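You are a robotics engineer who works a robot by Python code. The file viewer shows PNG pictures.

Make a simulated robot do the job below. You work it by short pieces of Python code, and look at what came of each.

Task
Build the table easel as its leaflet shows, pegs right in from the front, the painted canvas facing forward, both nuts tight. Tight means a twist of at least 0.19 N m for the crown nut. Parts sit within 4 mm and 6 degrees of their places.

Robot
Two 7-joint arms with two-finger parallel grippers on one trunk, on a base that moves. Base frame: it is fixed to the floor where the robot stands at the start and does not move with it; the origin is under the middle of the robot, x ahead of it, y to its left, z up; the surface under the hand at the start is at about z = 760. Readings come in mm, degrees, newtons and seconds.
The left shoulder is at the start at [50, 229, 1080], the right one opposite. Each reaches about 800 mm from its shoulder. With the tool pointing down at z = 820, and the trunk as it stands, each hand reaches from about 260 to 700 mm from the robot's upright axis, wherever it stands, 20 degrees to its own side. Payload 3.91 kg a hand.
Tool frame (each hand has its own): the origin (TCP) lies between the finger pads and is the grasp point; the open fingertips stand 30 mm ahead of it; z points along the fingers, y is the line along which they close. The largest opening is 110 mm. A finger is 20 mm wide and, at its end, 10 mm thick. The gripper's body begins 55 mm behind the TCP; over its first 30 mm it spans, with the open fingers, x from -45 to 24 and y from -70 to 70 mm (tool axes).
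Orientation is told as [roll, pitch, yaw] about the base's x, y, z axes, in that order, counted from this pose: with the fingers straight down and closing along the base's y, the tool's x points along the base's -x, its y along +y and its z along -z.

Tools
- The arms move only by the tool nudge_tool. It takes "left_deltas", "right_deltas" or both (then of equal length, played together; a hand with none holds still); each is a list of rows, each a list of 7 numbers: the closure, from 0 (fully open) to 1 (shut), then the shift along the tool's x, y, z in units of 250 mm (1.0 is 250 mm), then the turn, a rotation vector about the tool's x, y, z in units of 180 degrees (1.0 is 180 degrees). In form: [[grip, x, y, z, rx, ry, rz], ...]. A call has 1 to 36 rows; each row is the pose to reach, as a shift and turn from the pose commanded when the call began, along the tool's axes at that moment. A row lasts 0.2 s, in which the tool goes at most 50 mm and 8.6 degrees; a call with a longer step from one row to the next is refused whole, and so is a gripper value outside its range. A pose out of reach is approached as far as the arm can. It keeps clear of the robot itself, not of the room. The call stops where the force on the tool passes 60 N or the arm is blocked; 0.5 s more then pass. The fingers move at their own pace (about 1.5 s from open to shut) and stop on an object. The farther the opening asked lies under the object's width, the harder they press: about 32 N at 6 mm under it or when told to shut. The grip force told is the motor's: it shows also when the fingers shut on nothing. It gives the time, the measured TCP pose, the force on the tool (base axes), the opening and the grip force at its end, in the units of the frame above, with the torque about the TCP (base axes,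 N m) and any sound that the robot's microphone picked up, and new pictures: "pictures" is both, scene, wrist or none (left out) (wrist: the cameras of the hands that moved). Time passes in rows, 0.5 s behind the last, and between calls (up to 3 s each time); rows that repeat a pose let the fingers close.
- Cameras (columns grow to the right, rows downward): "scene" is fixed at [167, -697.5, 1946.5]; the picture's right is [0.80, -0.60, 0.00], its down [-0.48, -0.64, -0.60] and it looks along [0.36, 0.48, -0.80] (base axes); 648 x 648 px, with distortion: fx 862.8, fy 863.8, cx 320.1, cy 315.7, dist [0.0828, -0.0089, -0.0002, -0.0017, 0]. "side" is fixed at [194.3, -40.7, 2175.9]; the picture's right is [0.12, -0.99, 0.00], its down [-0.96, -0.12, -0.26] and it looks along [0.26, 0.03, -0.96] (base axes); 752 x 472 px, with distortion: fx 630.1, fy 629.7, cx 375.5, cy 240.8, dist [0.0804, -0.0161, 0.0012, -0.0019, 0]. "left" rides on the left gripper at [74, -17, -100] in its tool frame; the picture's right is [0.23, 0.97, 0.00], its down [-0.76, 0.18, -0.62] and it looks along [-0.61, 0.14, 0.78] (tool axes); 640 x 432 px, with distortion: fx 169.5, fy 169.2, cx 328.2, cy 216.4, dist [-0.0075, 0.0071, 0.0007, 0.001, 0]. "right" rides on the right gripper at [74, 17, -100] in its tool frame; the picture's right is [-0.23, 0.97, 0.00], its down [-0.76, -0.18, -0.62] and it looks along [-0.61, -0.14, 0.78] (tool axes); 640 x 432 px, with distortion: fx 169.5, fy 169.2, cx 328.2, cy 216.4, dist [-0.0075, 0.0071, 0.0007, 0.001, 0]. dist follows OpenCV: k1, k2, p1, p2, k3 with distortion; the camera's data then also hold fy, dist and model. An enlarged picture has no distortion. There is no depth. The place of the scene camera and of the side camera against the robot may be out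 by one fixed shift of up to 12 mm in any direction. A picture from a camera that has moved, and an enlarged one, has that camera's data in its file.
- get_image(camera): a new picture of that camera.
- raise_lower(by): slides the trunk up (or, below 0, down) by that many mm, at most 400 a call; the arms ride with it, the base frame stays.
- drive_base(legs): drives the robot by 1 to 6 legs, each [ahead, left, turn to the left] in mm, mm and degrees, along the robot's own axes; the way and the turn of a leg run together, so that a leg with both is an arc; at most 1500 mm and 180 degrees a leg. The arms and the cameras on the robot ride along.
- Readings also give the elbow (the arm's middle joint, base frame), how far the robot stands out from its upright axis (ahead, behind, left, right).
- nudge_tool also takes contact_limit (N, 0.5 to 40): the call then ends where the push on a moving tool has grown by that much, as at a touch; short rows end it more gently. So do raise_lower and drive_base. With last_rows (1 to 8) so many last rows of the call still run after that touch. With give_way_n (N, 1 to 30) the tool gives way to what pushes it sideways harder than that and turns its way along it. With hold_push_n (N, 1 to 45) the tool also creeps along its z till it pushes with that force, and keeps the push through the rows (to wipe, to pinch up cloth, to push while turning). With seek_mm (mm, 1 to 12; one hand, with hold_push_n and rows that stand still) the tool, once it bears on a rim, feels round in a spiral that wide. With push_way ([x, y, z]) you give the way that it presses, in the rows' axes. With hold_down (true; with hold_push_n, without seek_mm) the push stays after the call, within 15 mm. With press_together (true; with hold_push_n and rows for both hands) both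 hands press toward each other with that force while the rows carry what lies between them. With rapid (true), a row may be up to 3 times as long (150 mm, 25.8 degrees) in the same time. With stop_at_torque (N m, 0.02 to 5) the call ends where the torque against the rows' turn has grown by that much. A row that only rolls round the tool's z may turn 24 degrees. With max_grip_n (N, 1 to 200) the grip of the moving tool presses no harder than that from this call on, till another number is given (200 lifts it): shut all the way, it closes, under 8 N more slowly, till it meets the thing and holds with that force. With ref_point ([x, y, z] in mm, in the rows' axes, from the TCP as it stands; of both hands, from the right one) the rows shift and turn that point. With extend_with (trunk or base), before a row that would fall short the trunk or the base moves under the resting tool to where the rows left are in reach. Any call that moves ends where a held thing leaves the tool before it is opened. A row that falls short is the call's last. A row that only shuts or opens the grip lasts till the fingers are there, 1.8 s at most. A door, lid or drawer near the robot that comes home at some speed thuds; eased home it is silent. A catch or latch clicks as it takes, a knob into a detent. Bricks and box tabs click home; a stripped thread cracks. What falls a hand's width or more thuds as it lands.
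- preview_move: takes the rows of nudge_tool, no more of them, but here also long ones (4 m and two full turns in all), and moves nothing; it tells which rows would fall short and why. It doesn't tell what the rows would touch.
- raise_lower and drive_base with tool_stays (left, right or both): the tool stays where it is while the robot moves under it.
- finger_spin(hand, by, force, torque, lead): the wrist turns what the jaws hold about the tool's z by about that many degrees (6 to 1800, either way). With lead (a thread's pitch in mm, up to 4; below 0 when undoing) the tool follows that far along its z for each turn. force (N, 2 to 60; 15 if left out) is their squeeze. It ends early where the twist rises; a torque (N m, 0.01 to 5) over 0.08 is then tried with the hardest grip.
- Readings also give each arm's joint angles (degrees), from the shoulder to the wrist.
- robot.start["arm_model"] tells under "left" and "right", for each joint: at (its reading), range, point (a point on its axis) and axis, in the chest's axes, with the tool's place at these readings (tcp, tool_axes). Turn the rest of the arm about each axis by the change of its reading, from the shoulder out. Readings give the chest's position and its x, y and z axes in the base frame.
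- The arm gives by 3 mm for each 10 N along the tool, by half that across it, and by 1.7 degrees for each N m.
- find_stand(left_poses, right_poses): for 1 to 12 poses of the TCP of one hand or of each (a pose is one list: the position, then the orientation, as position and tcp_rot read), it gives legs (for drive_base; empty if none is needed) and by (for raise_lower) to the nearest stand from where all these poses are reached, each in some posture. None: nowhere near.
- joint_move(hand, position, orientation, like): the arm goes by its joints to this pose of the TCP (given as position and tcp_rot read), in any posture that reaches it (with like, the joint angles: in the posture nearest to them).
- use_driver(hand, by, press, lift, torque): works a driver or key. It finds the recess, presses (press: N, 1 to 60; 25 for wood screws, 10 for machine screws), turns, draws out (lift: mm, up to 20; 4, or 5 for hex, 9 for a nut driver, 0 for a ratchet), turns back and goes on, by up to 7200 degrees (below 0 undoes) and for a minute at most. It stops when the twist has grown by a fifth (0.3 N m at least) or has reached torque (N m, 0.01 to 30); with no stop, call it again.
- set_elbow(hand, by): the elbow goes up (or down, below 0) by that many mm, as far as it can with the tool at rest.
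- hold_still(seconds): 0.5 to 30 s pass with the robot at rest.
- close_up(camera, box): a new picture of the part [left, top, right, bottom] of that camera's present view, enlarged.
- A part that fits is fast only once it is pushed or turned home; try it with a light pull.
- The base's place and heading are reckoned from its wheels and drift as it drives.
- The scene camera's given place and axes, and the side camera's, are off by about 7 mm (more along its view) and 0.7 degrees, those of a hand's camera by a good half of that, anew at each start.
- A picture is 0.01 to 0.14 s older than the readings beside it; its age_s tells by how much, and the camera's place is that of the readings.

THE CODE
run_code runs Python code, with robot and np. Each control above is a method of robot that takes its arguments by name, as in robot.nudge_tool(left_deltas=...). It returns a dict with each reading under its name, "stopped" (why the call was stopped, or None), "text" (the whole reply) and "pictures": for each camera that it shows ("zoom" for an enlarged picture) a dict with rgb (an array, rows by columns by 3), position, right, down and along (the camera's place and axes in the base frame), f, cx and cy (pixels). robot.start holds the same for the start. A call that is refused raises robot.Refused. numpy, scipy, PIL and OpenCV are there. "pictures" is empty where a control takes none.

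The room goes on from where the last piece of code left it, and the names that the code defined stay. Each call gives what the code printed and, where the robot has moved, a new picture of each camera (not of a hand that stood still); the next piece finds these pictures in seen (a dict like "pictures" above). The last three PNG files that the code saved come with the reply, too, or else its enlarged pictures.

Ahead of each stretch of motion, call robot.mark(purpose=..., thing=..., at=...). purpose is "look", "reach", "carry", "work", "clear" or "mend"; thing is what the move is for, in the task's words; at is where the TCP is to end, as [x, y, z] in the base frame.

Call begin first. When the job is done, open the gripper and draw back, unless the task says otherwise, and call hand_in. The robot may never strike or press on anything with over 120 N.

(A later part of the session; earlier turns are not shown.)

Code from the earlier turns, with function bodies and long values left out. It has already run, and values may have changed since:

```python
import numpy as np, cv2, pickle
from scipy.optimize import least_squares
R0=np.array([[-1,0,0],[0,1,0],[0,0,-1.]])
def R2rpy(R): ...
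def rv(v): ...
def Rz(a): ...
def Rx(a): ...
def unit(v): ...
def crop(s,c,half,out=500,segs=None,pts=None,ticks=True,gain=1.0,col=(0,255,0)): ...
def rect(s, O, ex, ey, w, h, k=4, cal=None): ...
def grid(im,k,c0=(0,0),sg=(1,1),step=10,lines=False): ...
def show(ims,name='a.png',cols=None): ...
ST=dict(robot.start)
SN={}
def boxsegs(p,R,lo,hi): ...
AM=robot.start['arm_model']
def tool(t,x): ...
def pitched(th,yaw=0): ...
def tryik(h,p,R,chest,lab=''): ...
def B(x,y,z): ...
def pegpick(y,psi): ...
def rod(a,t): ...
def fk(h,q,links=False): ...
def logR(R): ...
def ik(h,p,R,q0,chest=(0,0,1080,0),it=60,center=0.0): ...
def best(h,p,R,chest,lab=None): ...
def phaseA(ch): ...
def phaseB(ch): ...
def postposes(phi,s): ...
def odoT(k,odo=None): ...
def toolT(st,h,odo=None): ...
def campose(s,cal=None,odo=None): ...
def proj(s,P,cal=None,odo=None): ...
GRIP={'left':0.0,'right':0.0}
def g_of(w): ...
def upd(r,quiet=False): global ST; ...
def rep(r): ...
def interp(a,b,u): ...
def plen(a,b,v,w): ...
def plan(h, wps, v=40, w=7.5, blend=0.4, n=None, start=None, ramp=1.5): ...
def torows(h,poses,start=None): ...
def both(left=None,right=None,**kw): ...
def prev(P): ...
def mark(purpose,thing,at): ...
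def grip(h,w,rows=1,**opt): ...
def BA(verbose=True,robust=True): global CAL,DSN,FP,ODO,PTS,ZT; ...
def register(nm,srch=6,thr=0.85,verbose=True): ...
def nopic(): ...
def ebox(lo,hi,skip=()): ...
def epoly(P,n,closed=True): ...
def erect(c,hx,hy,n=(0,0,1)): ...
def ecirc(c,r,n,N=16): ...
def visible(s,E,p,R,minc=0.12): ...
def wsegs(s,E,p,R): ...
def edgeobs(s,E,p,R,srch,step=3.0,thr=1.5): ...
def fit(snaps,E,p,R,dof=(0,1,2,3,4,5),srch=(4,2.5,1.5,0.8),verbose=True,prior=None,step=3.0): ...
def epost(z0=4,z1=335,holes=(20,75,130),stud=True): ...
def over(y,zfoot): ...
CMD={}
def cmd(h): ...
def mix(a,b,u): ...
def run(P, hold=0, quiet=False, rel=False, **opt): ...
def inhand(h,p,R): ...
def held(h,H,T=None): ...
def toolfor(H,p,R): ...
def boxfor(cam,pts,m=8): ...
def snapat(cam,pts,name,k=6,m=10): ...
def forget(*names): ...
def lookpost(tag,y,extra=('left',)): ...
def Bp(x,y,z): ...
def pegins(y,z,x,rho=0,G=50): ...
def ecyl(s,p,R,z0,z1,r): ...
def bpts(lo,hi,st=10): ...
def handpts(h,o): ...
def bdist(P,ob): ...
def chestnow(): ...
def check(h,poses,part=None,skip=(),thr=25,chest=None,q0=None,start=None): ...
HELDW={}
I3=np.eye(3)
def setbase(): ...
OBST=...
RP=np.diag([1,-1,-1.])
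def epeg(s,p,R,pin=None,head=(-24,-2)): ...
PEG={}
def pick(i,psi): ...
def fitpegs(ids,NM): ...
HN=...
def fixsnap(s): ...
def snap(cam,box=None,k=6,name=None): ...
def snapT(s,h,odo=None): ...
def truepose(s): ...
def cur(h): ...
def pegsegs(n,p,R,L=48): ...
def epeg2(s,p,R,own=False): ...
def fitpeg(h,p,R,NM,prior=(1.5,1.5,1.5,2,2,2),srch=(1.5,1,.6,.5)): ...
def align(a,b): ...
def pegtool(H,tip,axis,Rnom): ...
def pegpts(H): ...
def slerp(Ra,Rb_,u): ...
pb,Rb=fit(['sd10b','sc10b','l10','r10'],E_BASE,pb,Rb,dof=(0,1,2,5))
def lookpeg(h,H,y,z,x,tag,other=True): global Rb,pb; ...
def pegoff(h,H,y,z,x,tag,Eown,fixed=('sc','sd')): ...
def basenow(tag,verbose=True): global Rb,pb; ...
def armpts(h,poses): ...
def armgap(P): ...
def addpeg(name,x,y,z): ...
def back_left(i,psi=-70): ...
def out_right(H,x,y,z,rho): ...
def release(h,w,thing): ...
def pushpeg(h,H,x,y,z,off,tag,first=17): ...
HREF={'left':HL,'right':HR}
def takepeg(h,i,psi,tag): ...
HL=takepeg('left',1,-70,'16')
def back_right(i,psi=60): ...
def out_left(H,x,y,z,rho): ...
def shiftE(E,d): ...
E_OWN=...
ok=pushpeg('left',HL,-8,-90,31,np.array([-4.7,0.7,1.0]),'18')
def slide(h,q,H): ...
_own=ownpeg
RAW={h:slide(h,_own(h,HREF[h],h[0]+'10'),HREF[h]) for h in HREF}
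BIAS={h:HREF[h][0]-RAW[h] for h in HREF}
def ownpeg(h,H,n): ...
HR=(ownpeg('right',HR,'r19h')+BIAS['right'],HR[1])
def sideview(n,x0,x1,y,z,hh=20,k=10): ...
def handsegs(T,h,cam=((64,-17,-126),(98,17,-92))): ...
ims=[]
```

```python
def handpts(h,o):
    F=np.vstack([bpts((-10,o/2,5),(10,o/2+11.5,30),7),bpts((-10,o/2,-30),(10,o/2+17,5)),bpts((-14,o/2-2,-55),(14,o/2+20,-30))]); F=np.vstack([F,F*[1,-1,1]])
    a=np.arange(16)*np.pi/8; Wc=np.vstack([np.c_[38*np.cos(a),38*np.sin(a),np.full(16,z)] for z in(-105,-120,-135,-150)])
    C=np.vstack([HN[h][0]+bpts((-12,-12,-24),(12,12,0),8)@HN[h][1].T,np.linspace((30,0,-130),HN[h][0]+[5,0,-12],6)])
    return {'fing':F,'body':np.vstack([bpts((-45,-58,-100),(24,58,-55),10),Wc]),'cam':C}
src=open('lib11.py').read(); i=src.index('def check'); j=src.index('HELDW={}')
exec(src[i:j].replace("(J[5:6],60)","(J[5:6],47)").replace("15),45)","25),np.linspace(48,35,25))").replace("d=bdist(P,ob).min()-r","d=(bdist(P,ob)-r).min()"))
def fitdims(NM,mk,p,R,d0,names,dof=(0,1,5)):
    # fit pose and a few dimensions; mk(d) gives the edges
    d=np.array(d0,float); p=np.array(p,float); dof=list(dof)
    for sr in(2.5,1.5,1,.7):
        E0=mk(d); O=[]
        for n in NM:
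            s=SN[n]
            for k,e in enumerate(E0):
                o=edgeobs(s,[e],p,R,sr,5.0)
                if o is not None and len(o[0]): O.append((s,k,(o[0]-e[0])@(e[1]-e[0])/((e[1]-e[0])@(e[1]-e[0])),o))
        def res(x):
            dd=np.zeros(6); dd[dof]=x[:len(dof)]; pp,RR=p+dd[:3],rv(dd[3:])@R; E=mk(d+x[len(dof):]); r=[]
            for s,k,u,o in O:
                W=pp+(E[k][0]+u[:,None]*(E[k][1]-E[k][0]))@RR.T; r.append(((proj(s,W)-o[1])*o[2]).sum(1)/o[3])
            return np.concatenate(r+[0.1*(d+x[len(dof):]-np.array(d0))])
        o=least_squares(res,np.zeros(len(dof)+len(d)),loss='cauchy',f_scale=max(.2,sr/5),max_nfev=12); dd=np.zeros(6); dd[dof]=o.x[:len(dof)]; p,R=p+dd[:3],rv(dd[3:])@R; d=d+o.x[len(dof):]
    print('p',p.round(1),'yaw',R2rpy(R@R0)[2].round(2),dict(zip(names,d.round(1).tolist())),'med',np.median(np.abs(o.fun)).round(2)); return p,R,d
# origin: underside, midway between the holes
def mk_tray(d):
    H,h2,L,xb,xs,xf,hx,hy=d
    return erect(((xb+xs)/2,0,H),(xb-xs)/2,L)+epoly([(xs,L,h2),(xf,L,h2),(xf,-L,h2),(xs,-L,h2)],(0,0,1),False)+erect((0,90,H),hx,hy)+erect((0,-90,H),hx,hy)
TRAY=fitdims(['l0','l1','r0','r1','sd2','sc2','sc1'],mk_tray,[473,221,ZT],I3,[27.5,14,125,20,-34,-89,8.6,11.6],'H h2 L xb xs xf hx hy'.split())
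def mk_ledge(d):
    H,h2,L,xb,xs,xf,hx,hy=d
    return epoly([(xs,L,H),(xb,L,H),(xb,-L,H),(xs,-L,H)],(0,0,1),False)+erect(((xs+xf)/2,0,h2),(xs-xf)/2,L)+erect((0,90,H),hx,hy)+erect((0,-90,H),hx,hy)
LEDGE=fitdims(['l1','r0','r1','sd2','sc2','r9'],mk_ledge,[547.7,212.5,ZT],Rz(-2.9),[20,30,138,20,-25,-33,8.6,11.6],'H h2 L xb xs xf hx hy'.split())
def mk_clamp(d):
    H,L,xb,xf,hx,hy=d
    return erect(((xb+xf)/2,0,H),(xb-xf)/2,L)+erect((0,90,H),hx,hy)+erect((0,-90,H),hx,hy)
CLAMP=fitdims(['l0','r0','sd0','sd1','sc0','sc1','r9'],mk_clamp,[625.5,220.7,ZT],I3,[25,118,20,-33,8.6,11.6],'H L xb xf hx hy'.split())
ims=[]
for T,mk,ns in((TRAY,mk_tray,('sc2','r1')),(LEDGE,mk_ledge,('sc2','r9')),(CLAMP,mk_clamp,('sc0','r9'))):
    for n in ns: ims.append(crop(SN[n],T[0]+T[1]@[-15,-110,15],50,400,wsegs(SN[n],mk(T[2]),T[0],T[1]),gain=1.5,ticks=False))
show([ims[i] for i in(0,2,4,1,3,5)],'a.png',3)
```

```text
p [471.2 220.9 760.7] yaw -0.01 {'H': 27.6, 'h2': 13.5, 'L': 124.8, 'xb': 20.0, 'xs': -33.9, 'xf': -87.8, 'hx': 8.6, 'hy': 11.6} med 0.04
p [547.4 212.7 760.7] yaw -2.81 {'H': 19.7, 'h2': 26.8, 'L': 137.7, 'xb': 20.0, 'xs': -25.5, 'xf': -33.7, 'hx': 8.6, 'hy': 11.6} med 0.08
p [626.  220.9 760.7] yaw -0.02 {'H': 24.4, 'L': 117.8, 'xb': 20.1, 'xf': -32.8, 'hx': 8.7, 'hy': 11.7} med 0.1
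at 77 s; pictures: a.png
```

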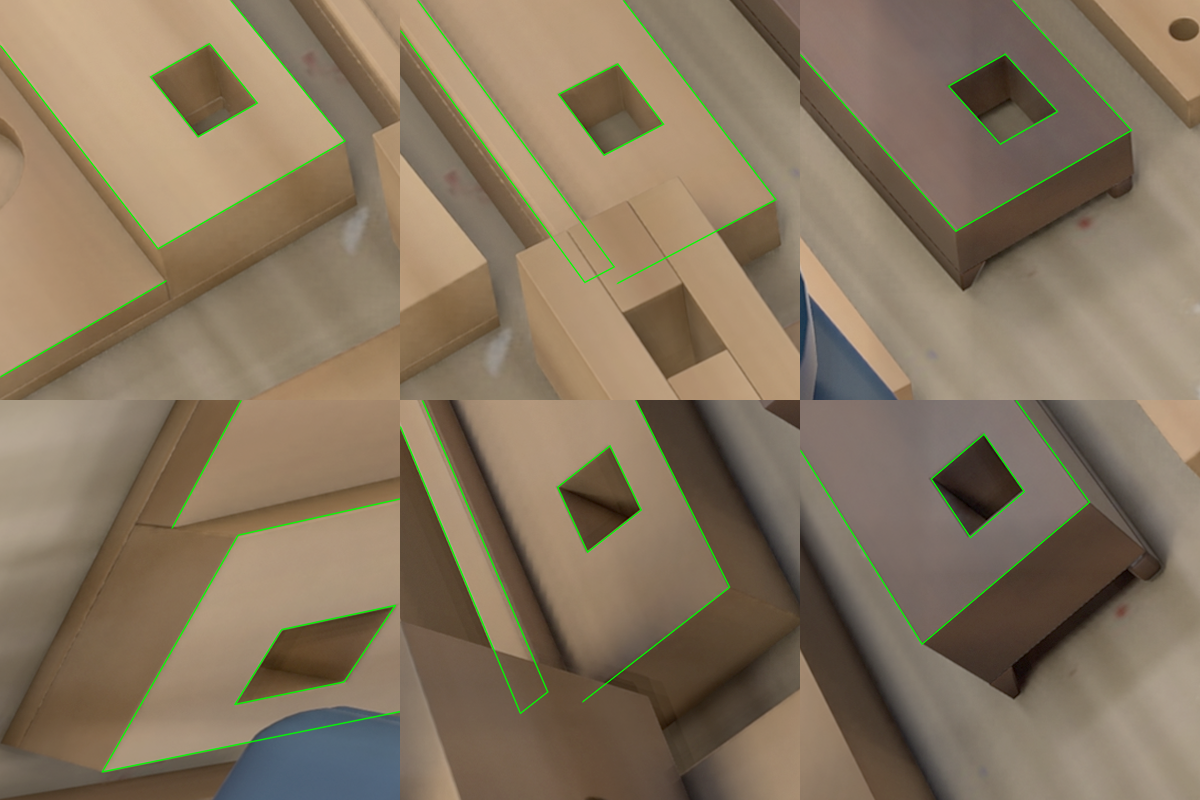

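```python
OBST['tray']=(TRAY[0],TRAY[1],(-34,-125,0),(20,125,28)); OBST['shelf']=(TRAY[0],TRAY[1],(-88,-125,0),(-34,125,14)); OBST['ledge']=(LEDGE[0],LEDGE[1],(-33,-138,0),(20,138,28))
OFFY=27.5
gT=TRAY[0]+[-7,OFFY,45]; RT=pitched(0,90)
HELDW['left']=0; GRIP['left']=g_of(28)
p0,R0_=cur('left')
WL=[(p0+[-30,0,35],R0_,28),([385,20,915],slerp(R0_,RT,0.25),40),([420,200,910],slerp(R0_,RT,0.7),60),(gT+[0,0,50],RT,66),(gT+[0,0,25],RT,66,15)]
WR,pe=out_right(HR,-8,90,31,12); WR[2]=([375,-130,915],WR[2][1])
P=both(left=WL,right=WR)
check('left',P['left'],thr=30); check('right',P['right'],pegpts(HR),thr=30); armgap(P)
GRIP['left']=1.0
def okprev(P):
    r=robot.preview_move(**{h+'_deltas':torows(h,p,cmd(h)) for h,p in P.items()}); t=r['text']
    if 'every row is in reach' not in t: print(t); raise RuntimeError('reach')
okprev(P)
release('left',28,'peg')
mark('carry','peg',pe)
r=run(P)
ims=lookpeg('right',HR,90,31,-8,'21')
o1,o2=pegoff('right',HR,90,31,-8,'21',E_OWN)
```

```text
left 24 rows; ik margin 9 err 0.0 q [ 111.   66. -109.  102.  -82.   89.  -55.] el [ 206.  403. 1026.] {'fing/postR': (6, 0), 'fing/pRmid': (6, 0), 'fing/tray': (13, 23), 'fing/ledge': (14, 23), 'fing/beam': (21, 0), 'fing/shelf': (26, 23)}
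right 24 rows; ik margin 9 err 0.0 q [ 113.   -8. -100.  103. -111.   82.  -56.] el [ 351. -270. 1095.] {'part/postL': (6, 23), 'part/pRmid': (22, 17), 'part/rack': (23, 0), 'part/postR': (25, 16), 'part/beam': (29, 23)}
arm gap 88 at 0
released left 28.4 [0.3, 0.5, 0.0] []
t 82.6 stopped: None
 l p [463.  249.2 832. ] rpy [ 0.  -0.3 90.3] F [0.6, 0.5, 0.2] T [-0.01, -0.02, 0.02] open 66.0 g 0.0 q [101, 67, -96, 102, -85, 93, -54] el [208, 406, 1003]
 r p [416.3  31.6 871.6] rpy [ 15.7 -38.3 -15.4] F [-0.3, 0.2, -0.2] T [0.01, 0.04, 0.0] open 12.6 g 32.5 q [115, -8, -101, 103, -109, 79, -55] el [349, -268, 1103]
 chest [21.2, -100.6, 978.7] {"left joints allow a turn about the tool's z of": [110.0, -220.0], "right joints allow a turn about the tool's z of": [250.0, -120.0]}
 left rows 24 miss [-1.2  0.8  1.3] rot [0.3 0.  0.3]
 right rows 24 miss [-1.3 -0.9 -0.2] rot [0.3 0.2 0.1]
fit p [498.44 -62.65 825.  ] eul [ 0.    0.   -5.18] {'sd21': (275, 0.2), 'sc21': (258, 0.15)}
pred tip-hole [-7.29 -0.4  -1.05] axis [100.    0.2  -0.4]
fit p [497.24 -63.49 825.05] eul [-0.02 -0.   -5.18] {'r21': (226, 0.1)}
own camera: tip-hole [-6.16  0.53 -1.06]
fit p [445.53  32.61 856.27] eul [90.87 45.5  85.3 ] {'sc21': (70, 0.06), 'sd21': (86, 0.07)}
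fixed cameras: tip-hole [-7.3  -0.02 -0.22] axis [100.   -0.3  -1.1]
at 83 s; pictures: scene, right, left, side, a.png
```

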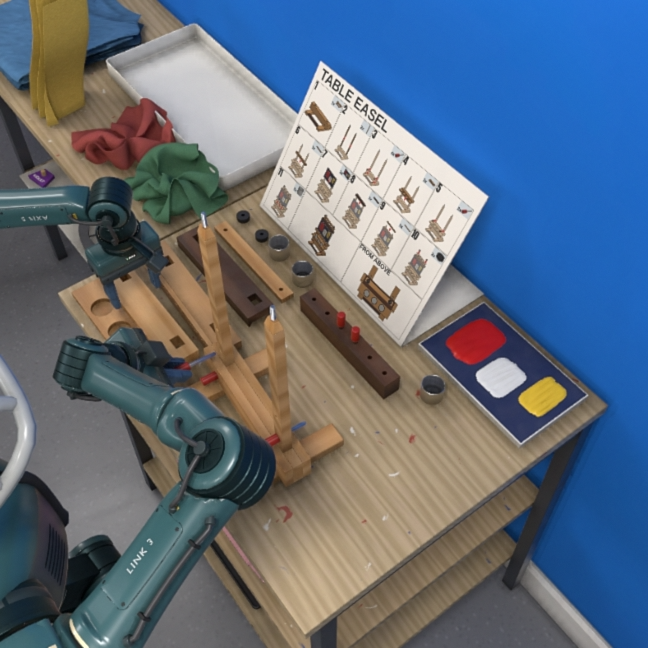

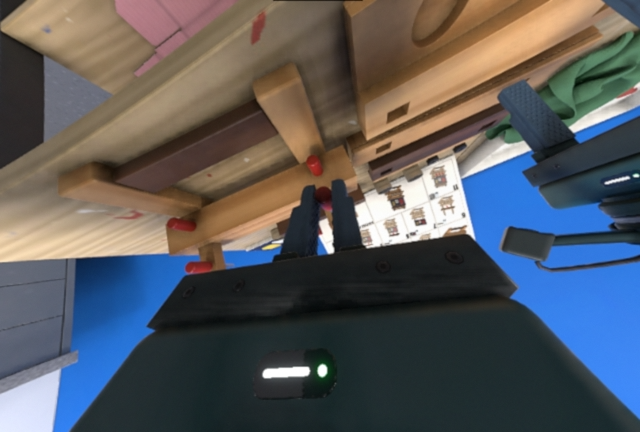

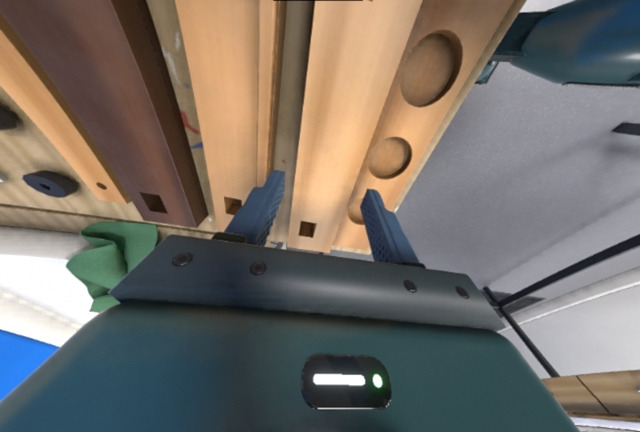

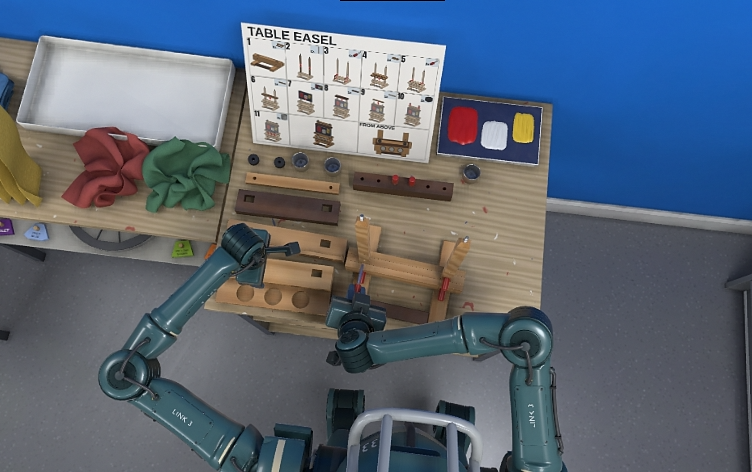

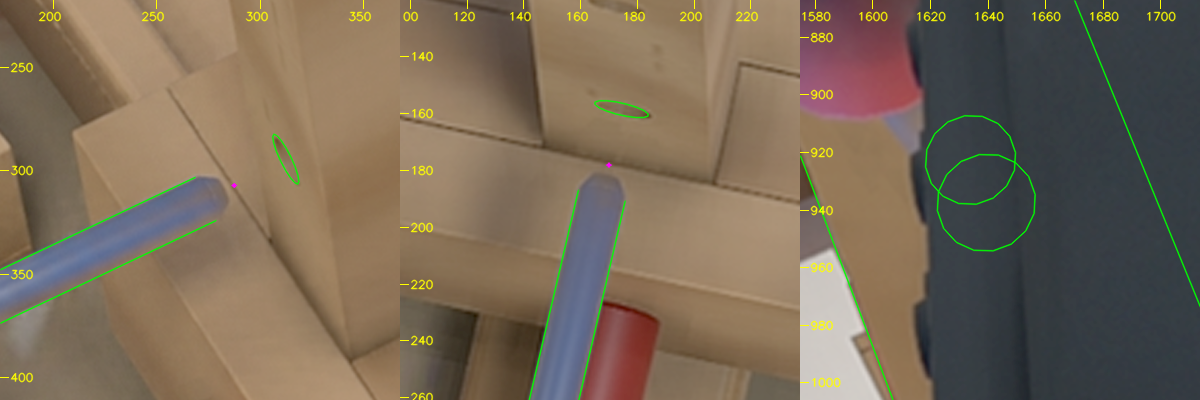

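```python
ok=pushpeg('right',HR,-8,90,31,np.array([-8.5,0.15,-0.6]),'22')
if ok:
    addpeg('pLmid',-8,90,31); show([sideview('sc22b',-55,45,90,31),sideview('sc22b',-55,45,-90,31)],'a.png',1)
else: nopic()
```

```text
stage 1 None moved [25.96 -0.37 -1.25] F [-0.3, 0.1, -0.7] T [0.0, 0.05, 0.04]
base moved at L,R [[-0.0, -0.0], [-0.0, -0.0]] [498.4 -62.6 825. ] -5.18
stage 2 None gap 28.5 moved [29.25 -0.37  2.1 ] F [-1.2, -1.1, -1.0] T [-0.01, 0.03, 0.03] open 12.6
base moved at L,R [[6.7, -0.3], [1.3, -0.2]] [502.4 -63.2 825. ] -6.9
shoulder from face [-4.67 -1.38  0.17]
at 86 s; pictures: scene, right, side, a.png
```

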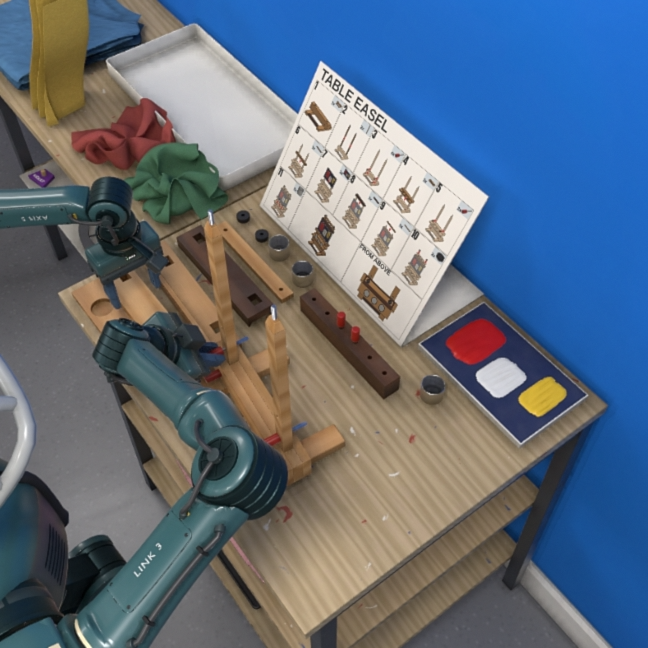

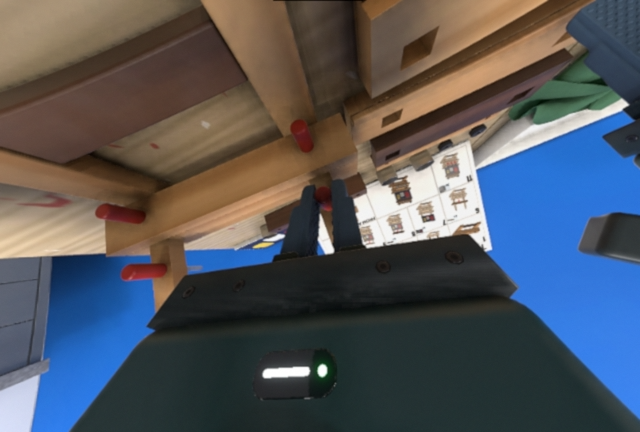

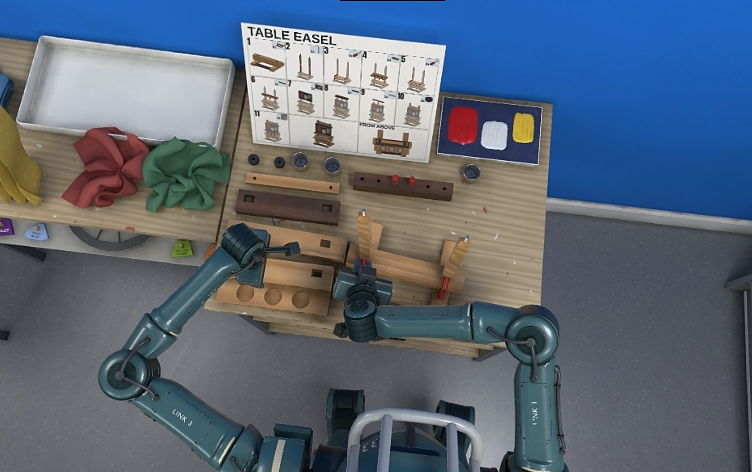

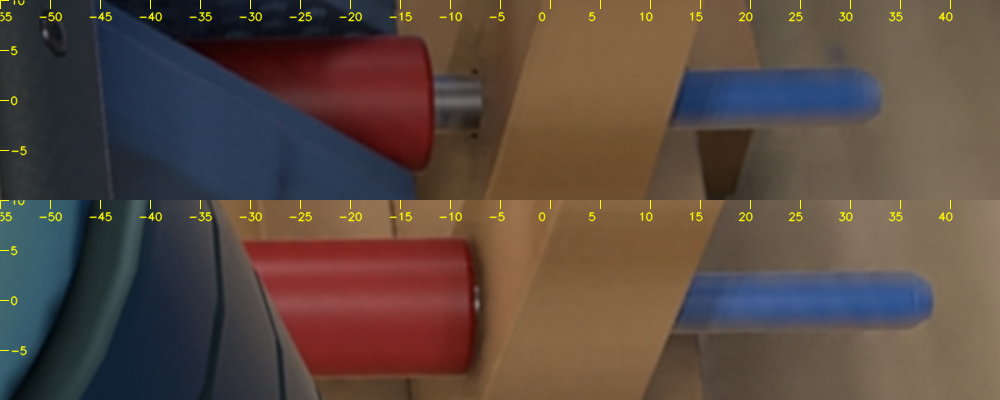

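```python
p0,R0_=cur('right'); c=Bp(0,90,31); Dr=Rz(-1.7)
p1=c+Dr@(p0-c)+Rb@[0,-0.4,-0.5]; R1=Dr@R0_
mark('mend','peg',p1+Rb[:,0]*5.5)
r=run({'right':plan('right',[(p1,R1,None,2),(p1+Rb[:,0]*6,R1,None,2.5)],ramp=0.5,blend=0.1,w=1)},rel=True,contact_limit=8)
basenow('23'); show([sideview('sc23',-55,45,90,31)],'a.png',1)
```

```text
t 87.9 stopped: None
 l p [463.  249.2 832.2] rpy [ 0.  -0.3 90.3] F [0.0, -0.3, -0.7] T [0.02, -0.01, -0.04] open 66.0 g 0.0 q [101, 67, -96, 102, -85, 93, -54] el [208, 406, 1003]
 r p [477.4  26.7 871.1] rpy [ 15.4 -38.7 -16.9] F [-1.3, 0.0, 1.3] T [0.04, 0.02, 0.06] open 12.6 g 32.7 q [113, -6, -104, 94, -110, 75, -63] el [355, -279, 1095]
 chest [21.2, -100.6, 978.7] {"right joints allow a turn about the tool's z of": [270.0, -110.0]}
 right rows 5 miss [ 0.2  0.4 -0.3] rot [ 0.   0.1 -0.1]
base moved at L,R [[-0.0, 0.0], [-0.0, 0.0]] [502.4 -63.2 825. ] -6.89
at 88 s; pictures: scene, right, side, a.png
```

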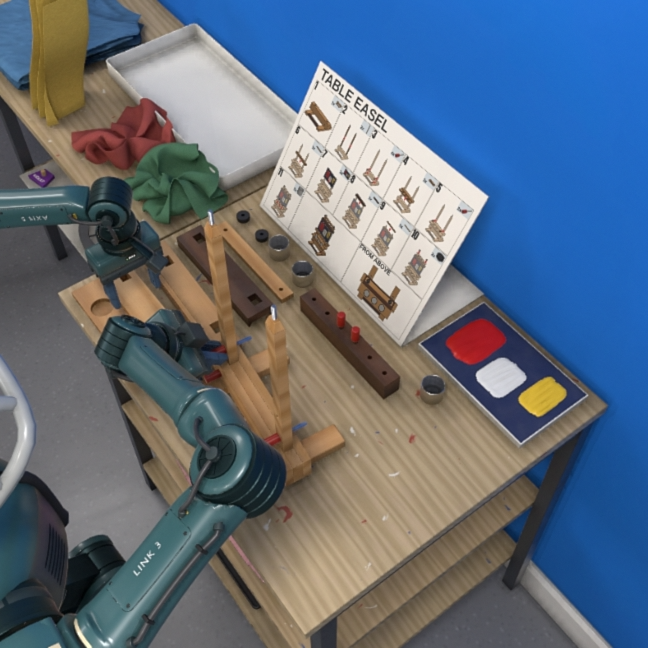

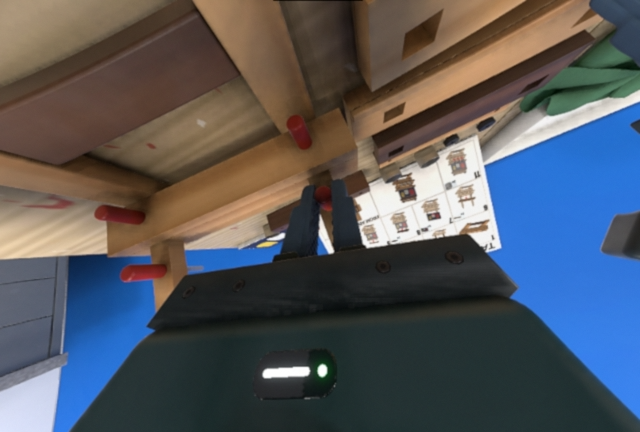

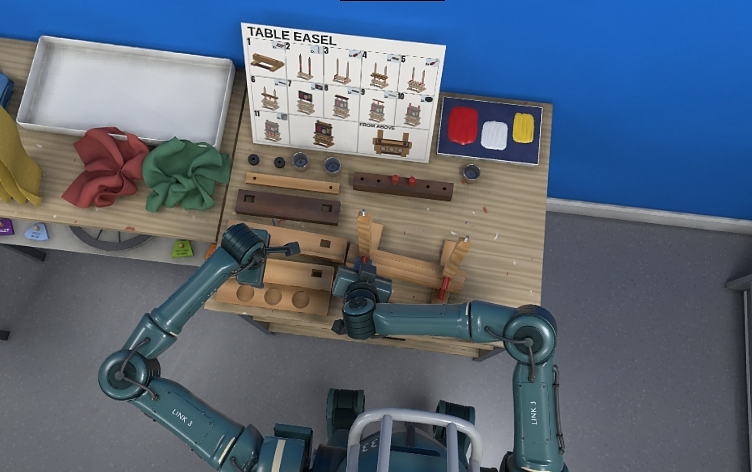

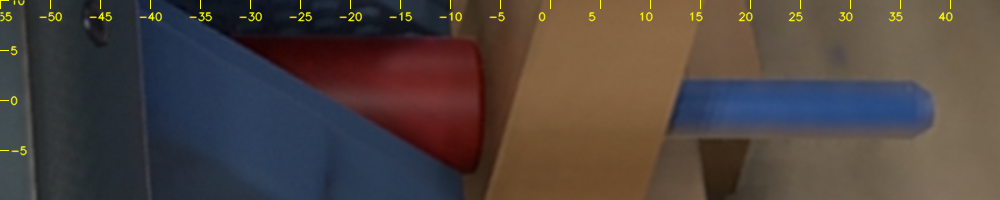

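```python
for nm,(x,y,z) in {'pRlo':(-22,-90,-24),'pLlo':(-22,90,-24),'pRmid':(-8,-90,31),'pLmid':(-8,90,31)}.items(): addpeg(nm,x,y,z)
def swivels(h,p,R,ch,q0):
    q,e,m,J=ik(h,p,R,q0,ch,60,0.1); out=[]; lo,hi=np.array(AM[h]['range']).T
    for sgn in(1,-1):
        qq=q.copy(); nprev=None
        for k in range(40):
            pp,RR,Pj,A=fk(h,qq,True); Jm=np.vstack([np.cross(A,pp-Pj).T/300,A.T]); n=np.linalg.svd(Jm)[2][-1]
            n=n*(sgn*np.sign(n[2]) if nprev is None else np.sign(n@nprev)); nprev=n
            qq,e,m,J=ik(h,p,R,qq+n*8,ch,6)
            if e>0.5 or m<1: break
            out.append((J[3][2],qq.copy(),J,m))
    return sorted(out,key=lambda o:o[0])
def foreclear(J):
    P=np.linspace(J[3],J[5],25); r=np.linspace(48,35,25); U=np.linspace(J[1],J[3],10)
    return min(min((bdist(P,OBST[o])-r).min(),bdist(U,OBST[o]).min()-55,bdist(J[3:4],OBST[o]).min()-65) for o in('postL','studL','postR','studR'))
RE=Rb@pitched(0,90)
for z,o in((907.6,swivels('left',Bp(-7,OFFY,0)*[1,1,0]+[0,0,907.6],RE,(21,-100,985,0),np.array(ST['left_joint angles']))),):
    for ez,q,J,m in o[::2]: print(J[3].round(0),q.round(0),'margin',round(m),'clear',round(foreclear(J)))
nopic()
```

```text
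[369. 215. 991.] [ 90.  19. -69.  86. -92. 111. -30.] margin 4 clear -9
[ 364.  224. 1024.] [ 97.  21. -79.  86. -84. 104. -30.] margin 11 clear -8
[ 357.  227. 1057.] [104.  22. -89.  86. -77.  97. -32.] margin 18 clear -7
[ 342.  221. 1106.] [ 115.   21. -104.   86.  -66.   87.  -35.] margin 28 clear -5
[ 330.  211. 1136.] [ 122.   19. -114.   86.  -59.   81.  -38.] margin 33 clear -3
[ 317.  195. 1163.] [ 128.   15. -123.   86.  -51.   75.  -42.] margin 24 clear -1
[ 302.  174. 1187.] [ 134.   11. -132.   86.  -42.   70.  -47.] margin 15 clear 2
[ 288.  150. 1206.] [ 138.    6. -140.   86.  -32.   66.  -53.] margin 7 clear 6
at 88 s; pictures: z.png
```

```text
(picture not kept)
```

```python
RE=Rb@pitched(0,270); qf=np.array([101,30,-90,90,-80,95,145.])
for off in(-10,-16,-22,-27):
    p=Bp(-7,off,0)*[1,1,0]+[0,0,907.6]
    print(off,{k:[round(bdist(p+v@RE.T,OBST[o]).min(),1) for o in('postL','postR')] for k,v in handpts('left',54).items()})
p=Bp(-7,-24,0)*[1,1,0]+[0,0,907.6]
for ez,q,J,m in swivels('left',p,RE,(21,-100,985,0),qf)[::2]: print(J[3].round(0),q.round(0),'margin',round(m),'clear',round(foreclear(J)))
nopic()
```

```text
-10 {'fing': [np.float64(75.7), np.float64(55.9)], 'body': [np.float64(51.0), np.float64(24.0)], 'cam': [np.float64(7.4), np.float64(99.0)]}
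-16 {'fing': [np.float64(81.6), np.float64(50.0)], 'body': [np.float64(57.0), np.float64(18.0)], 'cam': [np.float64(8.8), np.float64(93.0)]}
-22 {'fing': [np.float64(87.6), np.float64(44.1)], 'body': [np.float64(63.0), np.float64(12.0)], 'cam': [np.float64(10.2), np.float64(87.0)]}
-27 {'fing': [np.float64(92.5), np.float64(39.3)], 'body': [np.float64(68.0), np.float64(7.0)], 'cam': [np.float64(11.8), np.float64(82.0)]}
[379. 165. 978.] [ 87.  10. -65.  82. -97. 114. 153.] margin 1 clear 13
[ 377.  177. 1010.] [ 94.  12. -74.  82. -89. 107. 153.] margin 8 clear 13
[ 371.  184. 1044.] [101.  14. -84.  82. -81. 100. 153.] margin 15 clear 14
[ 357.  182. 1093.] [111.  14. -99.  82. -69.  90. 150.] margin 22 clear 17
[ 345.  175. 1124.] [ 118.   12. -108.   82.  -61.   83.  147.] margin 25 clear 20
[ 331.  162. 1152.] [ 124.    9. -118.   82.  -53.   77.  143.] margin 29 clear 20
[ 316.  144. 1176.] [ 130.    6. -126.   82.  -43.   72.  138.] margin 21 clear 20
[ 299.  122. 1196.] [ 135.    1. -135.   82.  -34.   68.  132.] margin 12 clear 20
[ 283.   98. 1210.] [ 140.   -4. -142.   82.  -23.   65.  126.] margin 5 clear 20
at 88 s; pictures: z.png
```

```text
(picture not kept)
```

```python
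OFFY=-20; RT=pitched(0,270); gT=TRAY[0]+[-7,OFFY,45]
HELDW['right']=0; GRIP['right']=g_of(28)
WR=back_right(3,62); WR[1]=([385,-130,925],WR[1][1])
WL=[(gT+[0,24,27],pitched(0,180),66),(gT+[0,0,22],RT,66)]
P=both(left=WL,right=WR)
check('left',P['left'],thr=30); check('right',P['right'],thr=30); armgap(P)
GRIP['right']=1.0
okprev(P)
release('right',28,'peg')
mark('reach','tray',gT)
r=run(P)
snap('left',[60,0,600,260],6,'l24'); snapat('side',[TRAY[0]+[20,125,28],TRAY[0]+[-88,-125,0],TRAY[0]+[20,-125,28],TRAY[0]+[-88,125,0]],'sd24')
E_TRAY=mk_tray([27.6,13.6,125,20,-34,-88,8.6,11.6])
for y in(-62,0,62): E_TRAY+=ecirc((-60.5,y,13.6),20,(0,0,1),24)
fit(['sd24'],E_TRAY,TRAY[0],TRAY[1],dof=(0,1,5))
pq,Rq=fit(['l24'],E_TRAY,TRAY[0],TRAY[1],dof=(0,1,2,5))
show(crop(SN['l24'],TRAY[0]+[-20,-40,28],130,700,wsegs(SN['l24'],E_TRAY,pq,Rq),ticks=False),'a.png')
```

```text
left 26 rows; ik margin 22 err 0.0 q [ 108.   61. -105.  105.  -82.   88.  133.] el [ 231.  390. 1025.] {'fing/tray': (10, 21), 'fing/ledge': (10, 23), 'fing/shelf': (23, 25)}
right 26 rows; ik margin 12 err 0.0 q [ 90.  11. -88.  50. -67.  46. -33.] el [ 379. -369.  978.] {'fing/postL': (4, 0), 'fing/pLmid': (5, 0), 'fing/peg3': (5, 25), 'fing/beam': (18, 0), 'fing/peg2': (18, 25)}
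arm gap 77 at 0
released right 27.6 [0.4, -0.4, 0.0] []
t 94.2 stopped: None
 l p [465.1 201.5 828.7] rpy [  0.    0.1 -89.8] F [0.2, 0.0, -0.5] T [0.03, 0.02, 0.04] open 66.0 g 0.1 q [103, 62, -100, 105, -83, 91, 133] el [228, 391, 1014]
 r p [694.8 -69.7 861.8] rpy [   0.2   49.9 -117.9] F [-0.4, 0.2, -0.6] T [0.0, 0.01, -0.02] open 27.6 g 0.0 q [91, 10, -91, 49, -63, 46, -34] el [381, -365, 984]
 chest [20.1, -101.1, 977.0] {"left joints allow a turn about the tool's z of": [300.0, -40.0], "right joints allow a turn about the tool's z of": [240.0, -140.0]}
 left rows 26 miss [0.9 0.6 1. ] rot [0.1 0.  0.2]
 right rows 26 miss [ 1.2 -1.1 -0.5] rot [-0.1 -0.1 -0.1]
fit p [471.29 221.   760.72] eul [ 0.    0.   -0.05] {'sd24': (352, 0.08)}
fit p [470.96 221.32 760.61] eul [0.   0.   0.01] {'l24': (289, 0.06)}
at 94 s; pictures: scene, right, left, side, a.png
```

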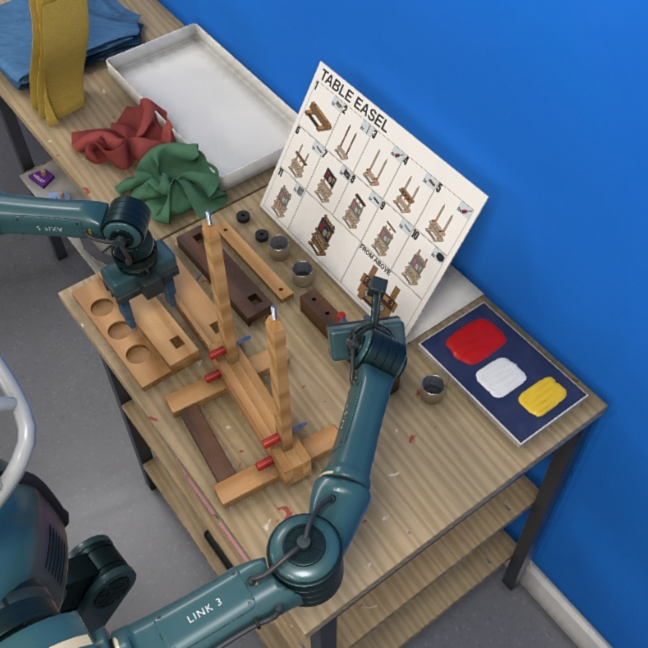

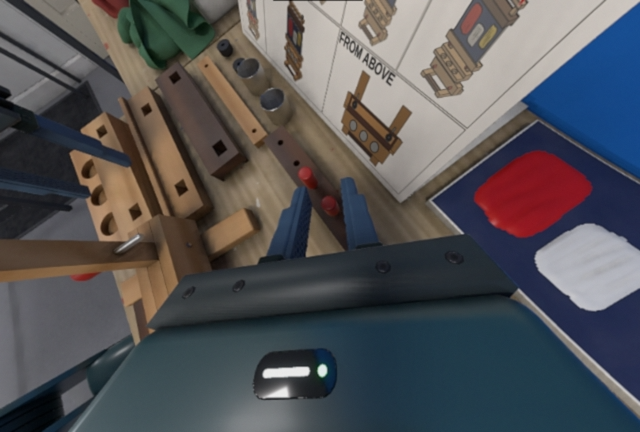

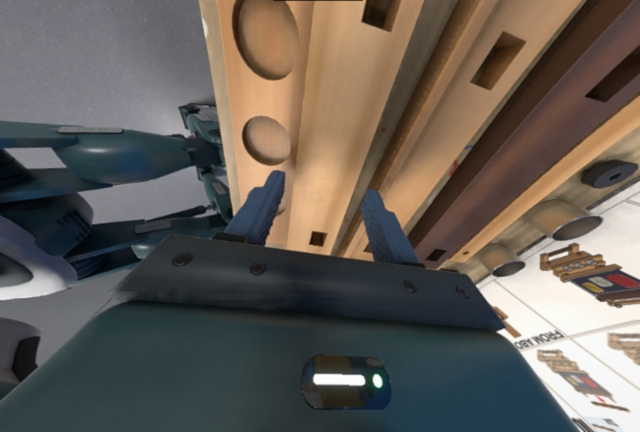

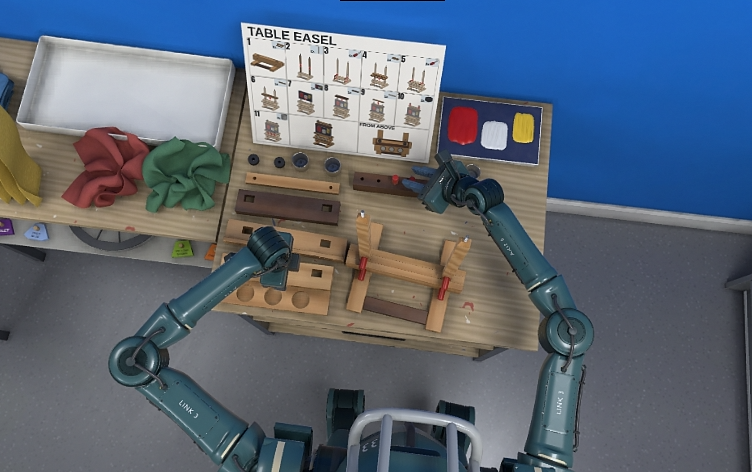

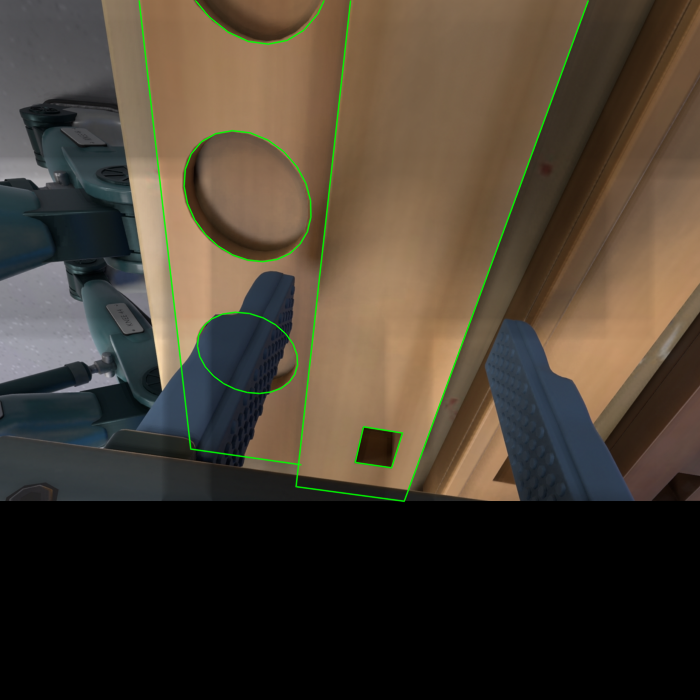

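```python
snap('right',[100,0,440,260],6,'r24'); register('r24',verbose=False); BA(False); fitpegs([3],['r24','sd2','sc2'])
pr,Rr=pick(3,62)
gT=pq+Rq@[-7,OFFY,45]
mark('reach','tray',gT)
r=run(both(left=[(gT,RT,64)],right=[(pr,Rr,24)],v=12),rel=True)
r=upd(robot.nudge_tool(left_deltas=[[1,0,0,0,0,0,0]],right_deltas=[[1,0,0,0,0,0,0]])); GRIP.update(left=1.0,right=1.0)
assert 11<ST['right_opening']<15 and 50<ST['left_opening']<56
H=inhand('right',PEG[3],RP); HR=(np.array([H[0][0],-0.3,H[0][2]]),HREF['right'][1]); HELDW.update(left=54,right=14); del OBST['peg3'],OBST['tray'],OBST['shelf']
HT=inhand('left',pq,Rq)
mark('carry','tray',cur('left')[0]+[0,0,102])
r=run(both(left=[(cur('left')[0]+[0,0,102],)],right=[(cur('right')[0]+[0,0,65],)],v=20),rel=True)
snap('right',[275,160,380,232],6,'r25h'); HR=(ownpeg('right',HR,'r25h')+BIAS['right'],HR[1]); print(HR[0])
snap('left',[160,0,460,260],6,'l25'); p,R=held('left',HT); pts=[p+R@np.array(c) for c in([20,125,28],[-88,-125,0],[20,-125,28],[-88,125,0])]
snapat('side',pts,'sd25'); snapat('scene',pts,'sc25')
p,R=fit(['l25','sd25','sc25'],E_TRAY,p,R); print(HT[0]); HT=inhand('left',p,R); print(HT)
nopic()
```

```text
fit p [701.04 -55.04 809.09] eul [180.   0.   0.] {'r24': (28, 0.05), 'sd2': (28, 0.03), 'sc2': (28, 0.08)}
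t 95.5 stopped: None
 l p [462.7 201.3 806. ] rpy [  0.    0.1 -90.5] F [-0.4, -0.1, -1.1] T [0.01, -0.02, 0.04] open 64.5 g 0.1 q [101, 62, -100, 106, -85, 88, 133] el [232, 392, 1004]
 r p [693.4 -69.7 838.6] rpy [   0.3   50.  -117.7] F [-0.1, 0.0, -0.5] T [0.05, 0.0, 0.03] open 24.5 g 0.0 q [89, 10, -91, 49, -63, 44, -36] el [377, -369, 973]
 chest [20.0, -101.0, 977.0] {"left joints allow a turn about the tool's z of": [300.0, -40.0], "right joints allow a turn about the tool's z of": [240.0, -140.0]}
 left rows 4 miss [-1.3 -0.   0.4] rot [ 0.1 -0.  -0.5]
 right rows 4 miss [-0.5 -1.2  0.3] rot [-0.1 -0.2  0.1]
t 96.6 stopped: None
 l p [462.8 201.2 806. ] rpy [  0.    0.1 -90.5] F [0.5, -0.8, 0.3] T [-0.02, 0.02, -0.02] open 53.5 g 32.0 q [101, 62, -100, 106, -85, 88, 133] el [232, 392, 1004]
 r p [693.4 -69.7 838.6] rpy [   0.3   50.  -117.7] F [-0.3, -0.2, -0.9] T [0.0, 0.0, 0.04] open 12.5 g 31.8 q [89, 10, -91, 49, -63, 44, -36] el [377, -369, 973]
 chest [20.0, -101.0, 977.0] {'left_mean force': [0.2, 0.22, 0.12], 'right_mean force': [-0.15, -0.22, 0.13], "left joints allow a turn about the tool's z of": [300.0, -40.0], "right joints allow a turn about the tool's z of": [240.0, -140.0]}
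t 98.4 stopped: None
 l p [464.5 201.4 907.7] rpy [  0.1   0.  -90.5] F [-0.4, -0.1, -4.6] T [-0.1, -0.08, -0.01] open 53.5 g 31.1 q [110, 60, -95, 101, -78, 100, 132] el [235, 384, 1038]
 r p [694.2 -68.9 902.3] rpy [   0.1   49.9 -117.8] F [-0.5, -0.1, 0.1] T [-0.02, 0.01, -0.02] open 12.5 g 31.9 q [95, 10, -90, 48, -63, 49, -33] el [375, -364, 1006]
 chest [20.8, -101.9, 980.0] {"left joints allow a turn about the tool's z of": [300.0, -40.0], "right joints allow a turn about the tool's z of": [230.0, -140.0]}
 left rows 7 miss [ 1.7  0.2 -0.3] rot [-0.1 -0.1 -0. ]
 right rows 7 miss [ 0.8  0.8 -1.3] rot [-0.   0.2  0.1]
[-12.26  -0.52  31.29]
fit p [471.82 221.16 861.55] eul [-0.24  0.27 -0.12] {'l25': (223, 0.07), 'sd25': (358, 0.17), 'sc25': (373, 0.1)}
[20.11  7.98 45.42]
(array([19.84,  6.75, 46.21]), array([[ 0.01,  1.  ,  0.  ],
       [ 1.  , -0.01,  0.01],
       [ 0.01,  0.  , -1.  ]]))
at 98 s; pictures: scene, right, left, side, z.png
```

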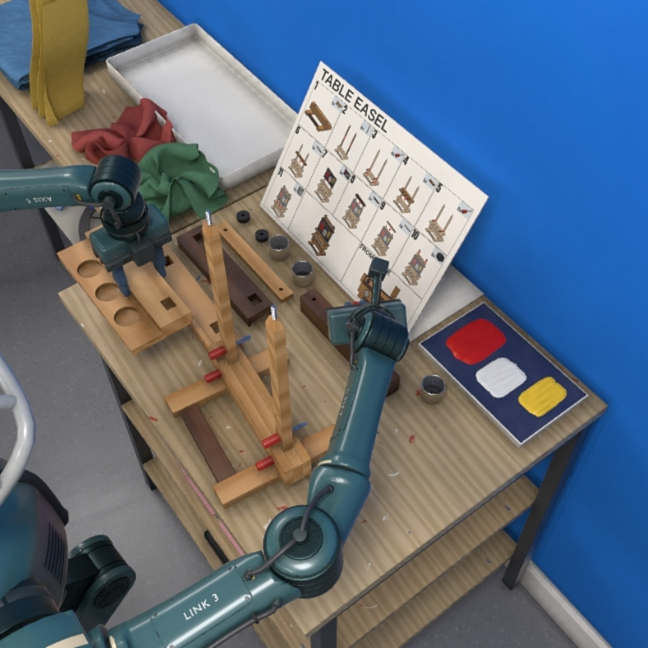

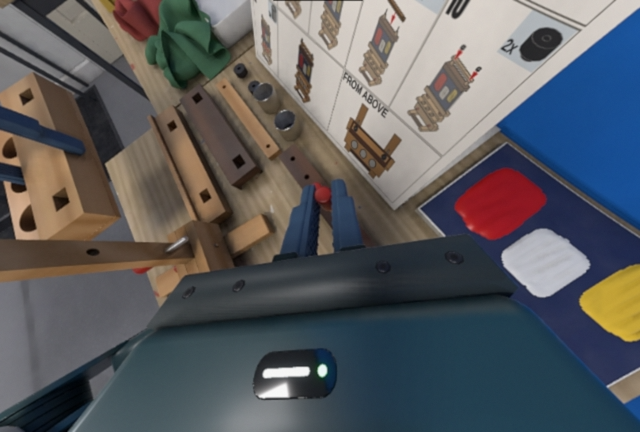

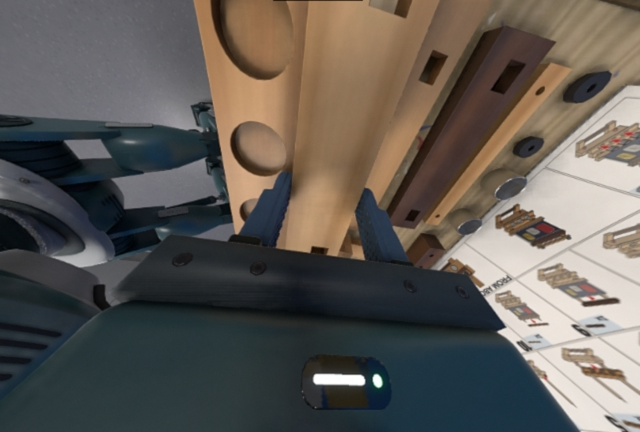

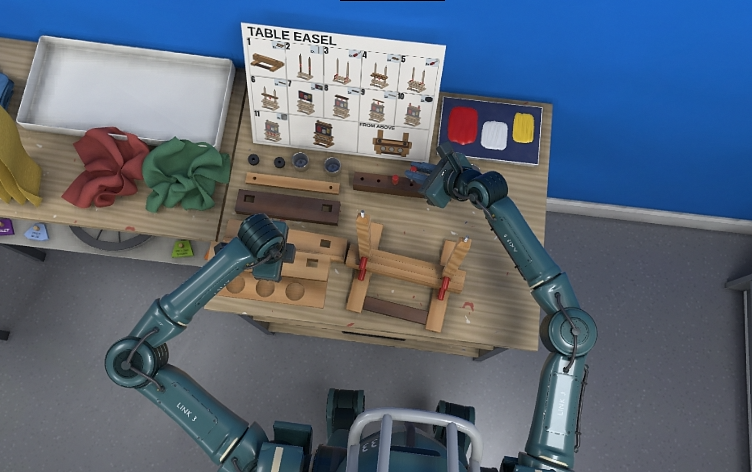

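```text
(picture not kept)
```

```python
def posttops(tag,extra=(),z0=170):
    pts=[B(0,90,1160),B(0,-90,1160),B(0,90,900),B(0,-90,900),B(20,90,1160),B(20,-90,1160)]
    snapat('scene',pts,'sc'+tag); snapat('side',pts,'sd'+tag); NM=['sc'+tag,'sd'+tag]+list(extra); out={}
    for y in(90,-90):
        p,R=PT.get(y,(Bp(0,y,-44)+[0,0,349],Rb))
        for sr in(3,1.5,.8):
            E={n:shiftE(epost(z0,333,()),np.array([0,0,-349.]))+ecyl(SN[n],p,R,2,21,2.9)+[e for e in erect((0,0,-14),8,11)] for n in NM}
            p,R=fit(NM,E,p,R,dof=(0,1,2,3,4),srch=(sr,),prior=[5,5,1,.5,.5,.5],verbose=sr<1,step=2)
        out[y]=(p,R); print(y,'top in base frame',Rb.T@(p-pb))
    return out
PT={}
PT=posttops('26')
ims=[crop(SN[n],PT[y][0],28,300,wsegs(SN[n],ecyl(SN[n],*PT[y],0,22.5,3)+ecirc((0,0,22.5),3,(0,0,1))+erect((0,0,-14),8,11)+erect((0,0,0),4.5,7),*PT[y]),gain=1.4,ticks=False) for y in PT for n in('sc26','sd26')]
show(ims,'a.png')
def overposts(z):
    a,b=PT[90][0],PT[-90][0]; c=(a+b)/2; d=unit((a-b)*[1,1,0]); return np.array([c[0],c[1],z]),np.array([np.cross(d,[0,0,1]),d,[0,0,1]]).T
pe,Re=toolfor(HT,*overposts(1160)); print(pe)
mark('carry','tray',pe)
r=upd(robot.raise_lower(by=299)); CMD.clear()
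p,R=held('left',HT); print('tray underside z',p[2]); assert p[2]>1157
P=both(left=[(pe+[0,0,2],Re)],v=35); okprev(P); armgap(P)
r=run(P)
```

```text
fit p [ 513.29   25.86 1129.94] eul [-0.06  0.05 -6.89] {'sc26': (296, 0.13), 'sd26': (217, 0.09)}
90 top in base frame [  0.1   89.75 304.94]
fit p [ 491.8  -152.94 1129.64] eul [-0.02  0.01 -6.89] {'sc26': (295, 0.09), 'sd26': (217, 0.09)}
-90 top in base frame [  0.21 -90.34 304.64]
[ 492.99  -82.52 1206.07]
t 102.4 stopped: None
 l p [ 464.8  201.4 1204.3] rpy [  0.   -0.2 -90.4] F [-1.1, 1.1, -3.2] T [-0.06, -0.05, 0.02] open 53.5 g 31.9 q [110, 60, -95, 101, -78, 100, 132] el [235, 388, 1338]
 r p [ 693.2  -68.5 1200. ] rpy [   0.1   49.9 -117.8] F [0.3, 0.4, -1.3] T [-0.03, -0.01, -0.02] open 12.5 g 32.2 q [95, 10, -90, 48, -63, 49, -33] el [380, -367, 1305]
 chest [19.4, -100.0, 1280.0] {}
tray underside z 1158.0243009789938
arm gap 43 at 9
t 104.8 stopped: None
 l p [ 492.9  -83.1 1209.8] rpy [  0.3   0.4 -97.2] F [0.5, -0.4, -3.1] T [-0.05, -0.05, 0.04] open 53.5 g 32.1 q [108, 14, -93, 82, -74, 94, 150] el [359, 185, 1370]
 r p [ 694.9  -69.6 1201.8] rpy [   0.1   49.9 -117.8] F [0.5, -0.1, -0.4] T [0.04, -0.01, -0.03] open 12.5 g 31.9 q [95, 10, -90, 48, -62, 49, -33] el [380, -367, 1305]
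 chest [19.7, -100.2, 1277.5] {"left joints allow a turn about the tool's z of": [320.0, -20.0]}
 left rows 10 miss [-0.1 -0.6  1.7] rot [ 0.2  0.1 -0. ]
at 105 s; pictures: scene, right, left, side, a.png
```

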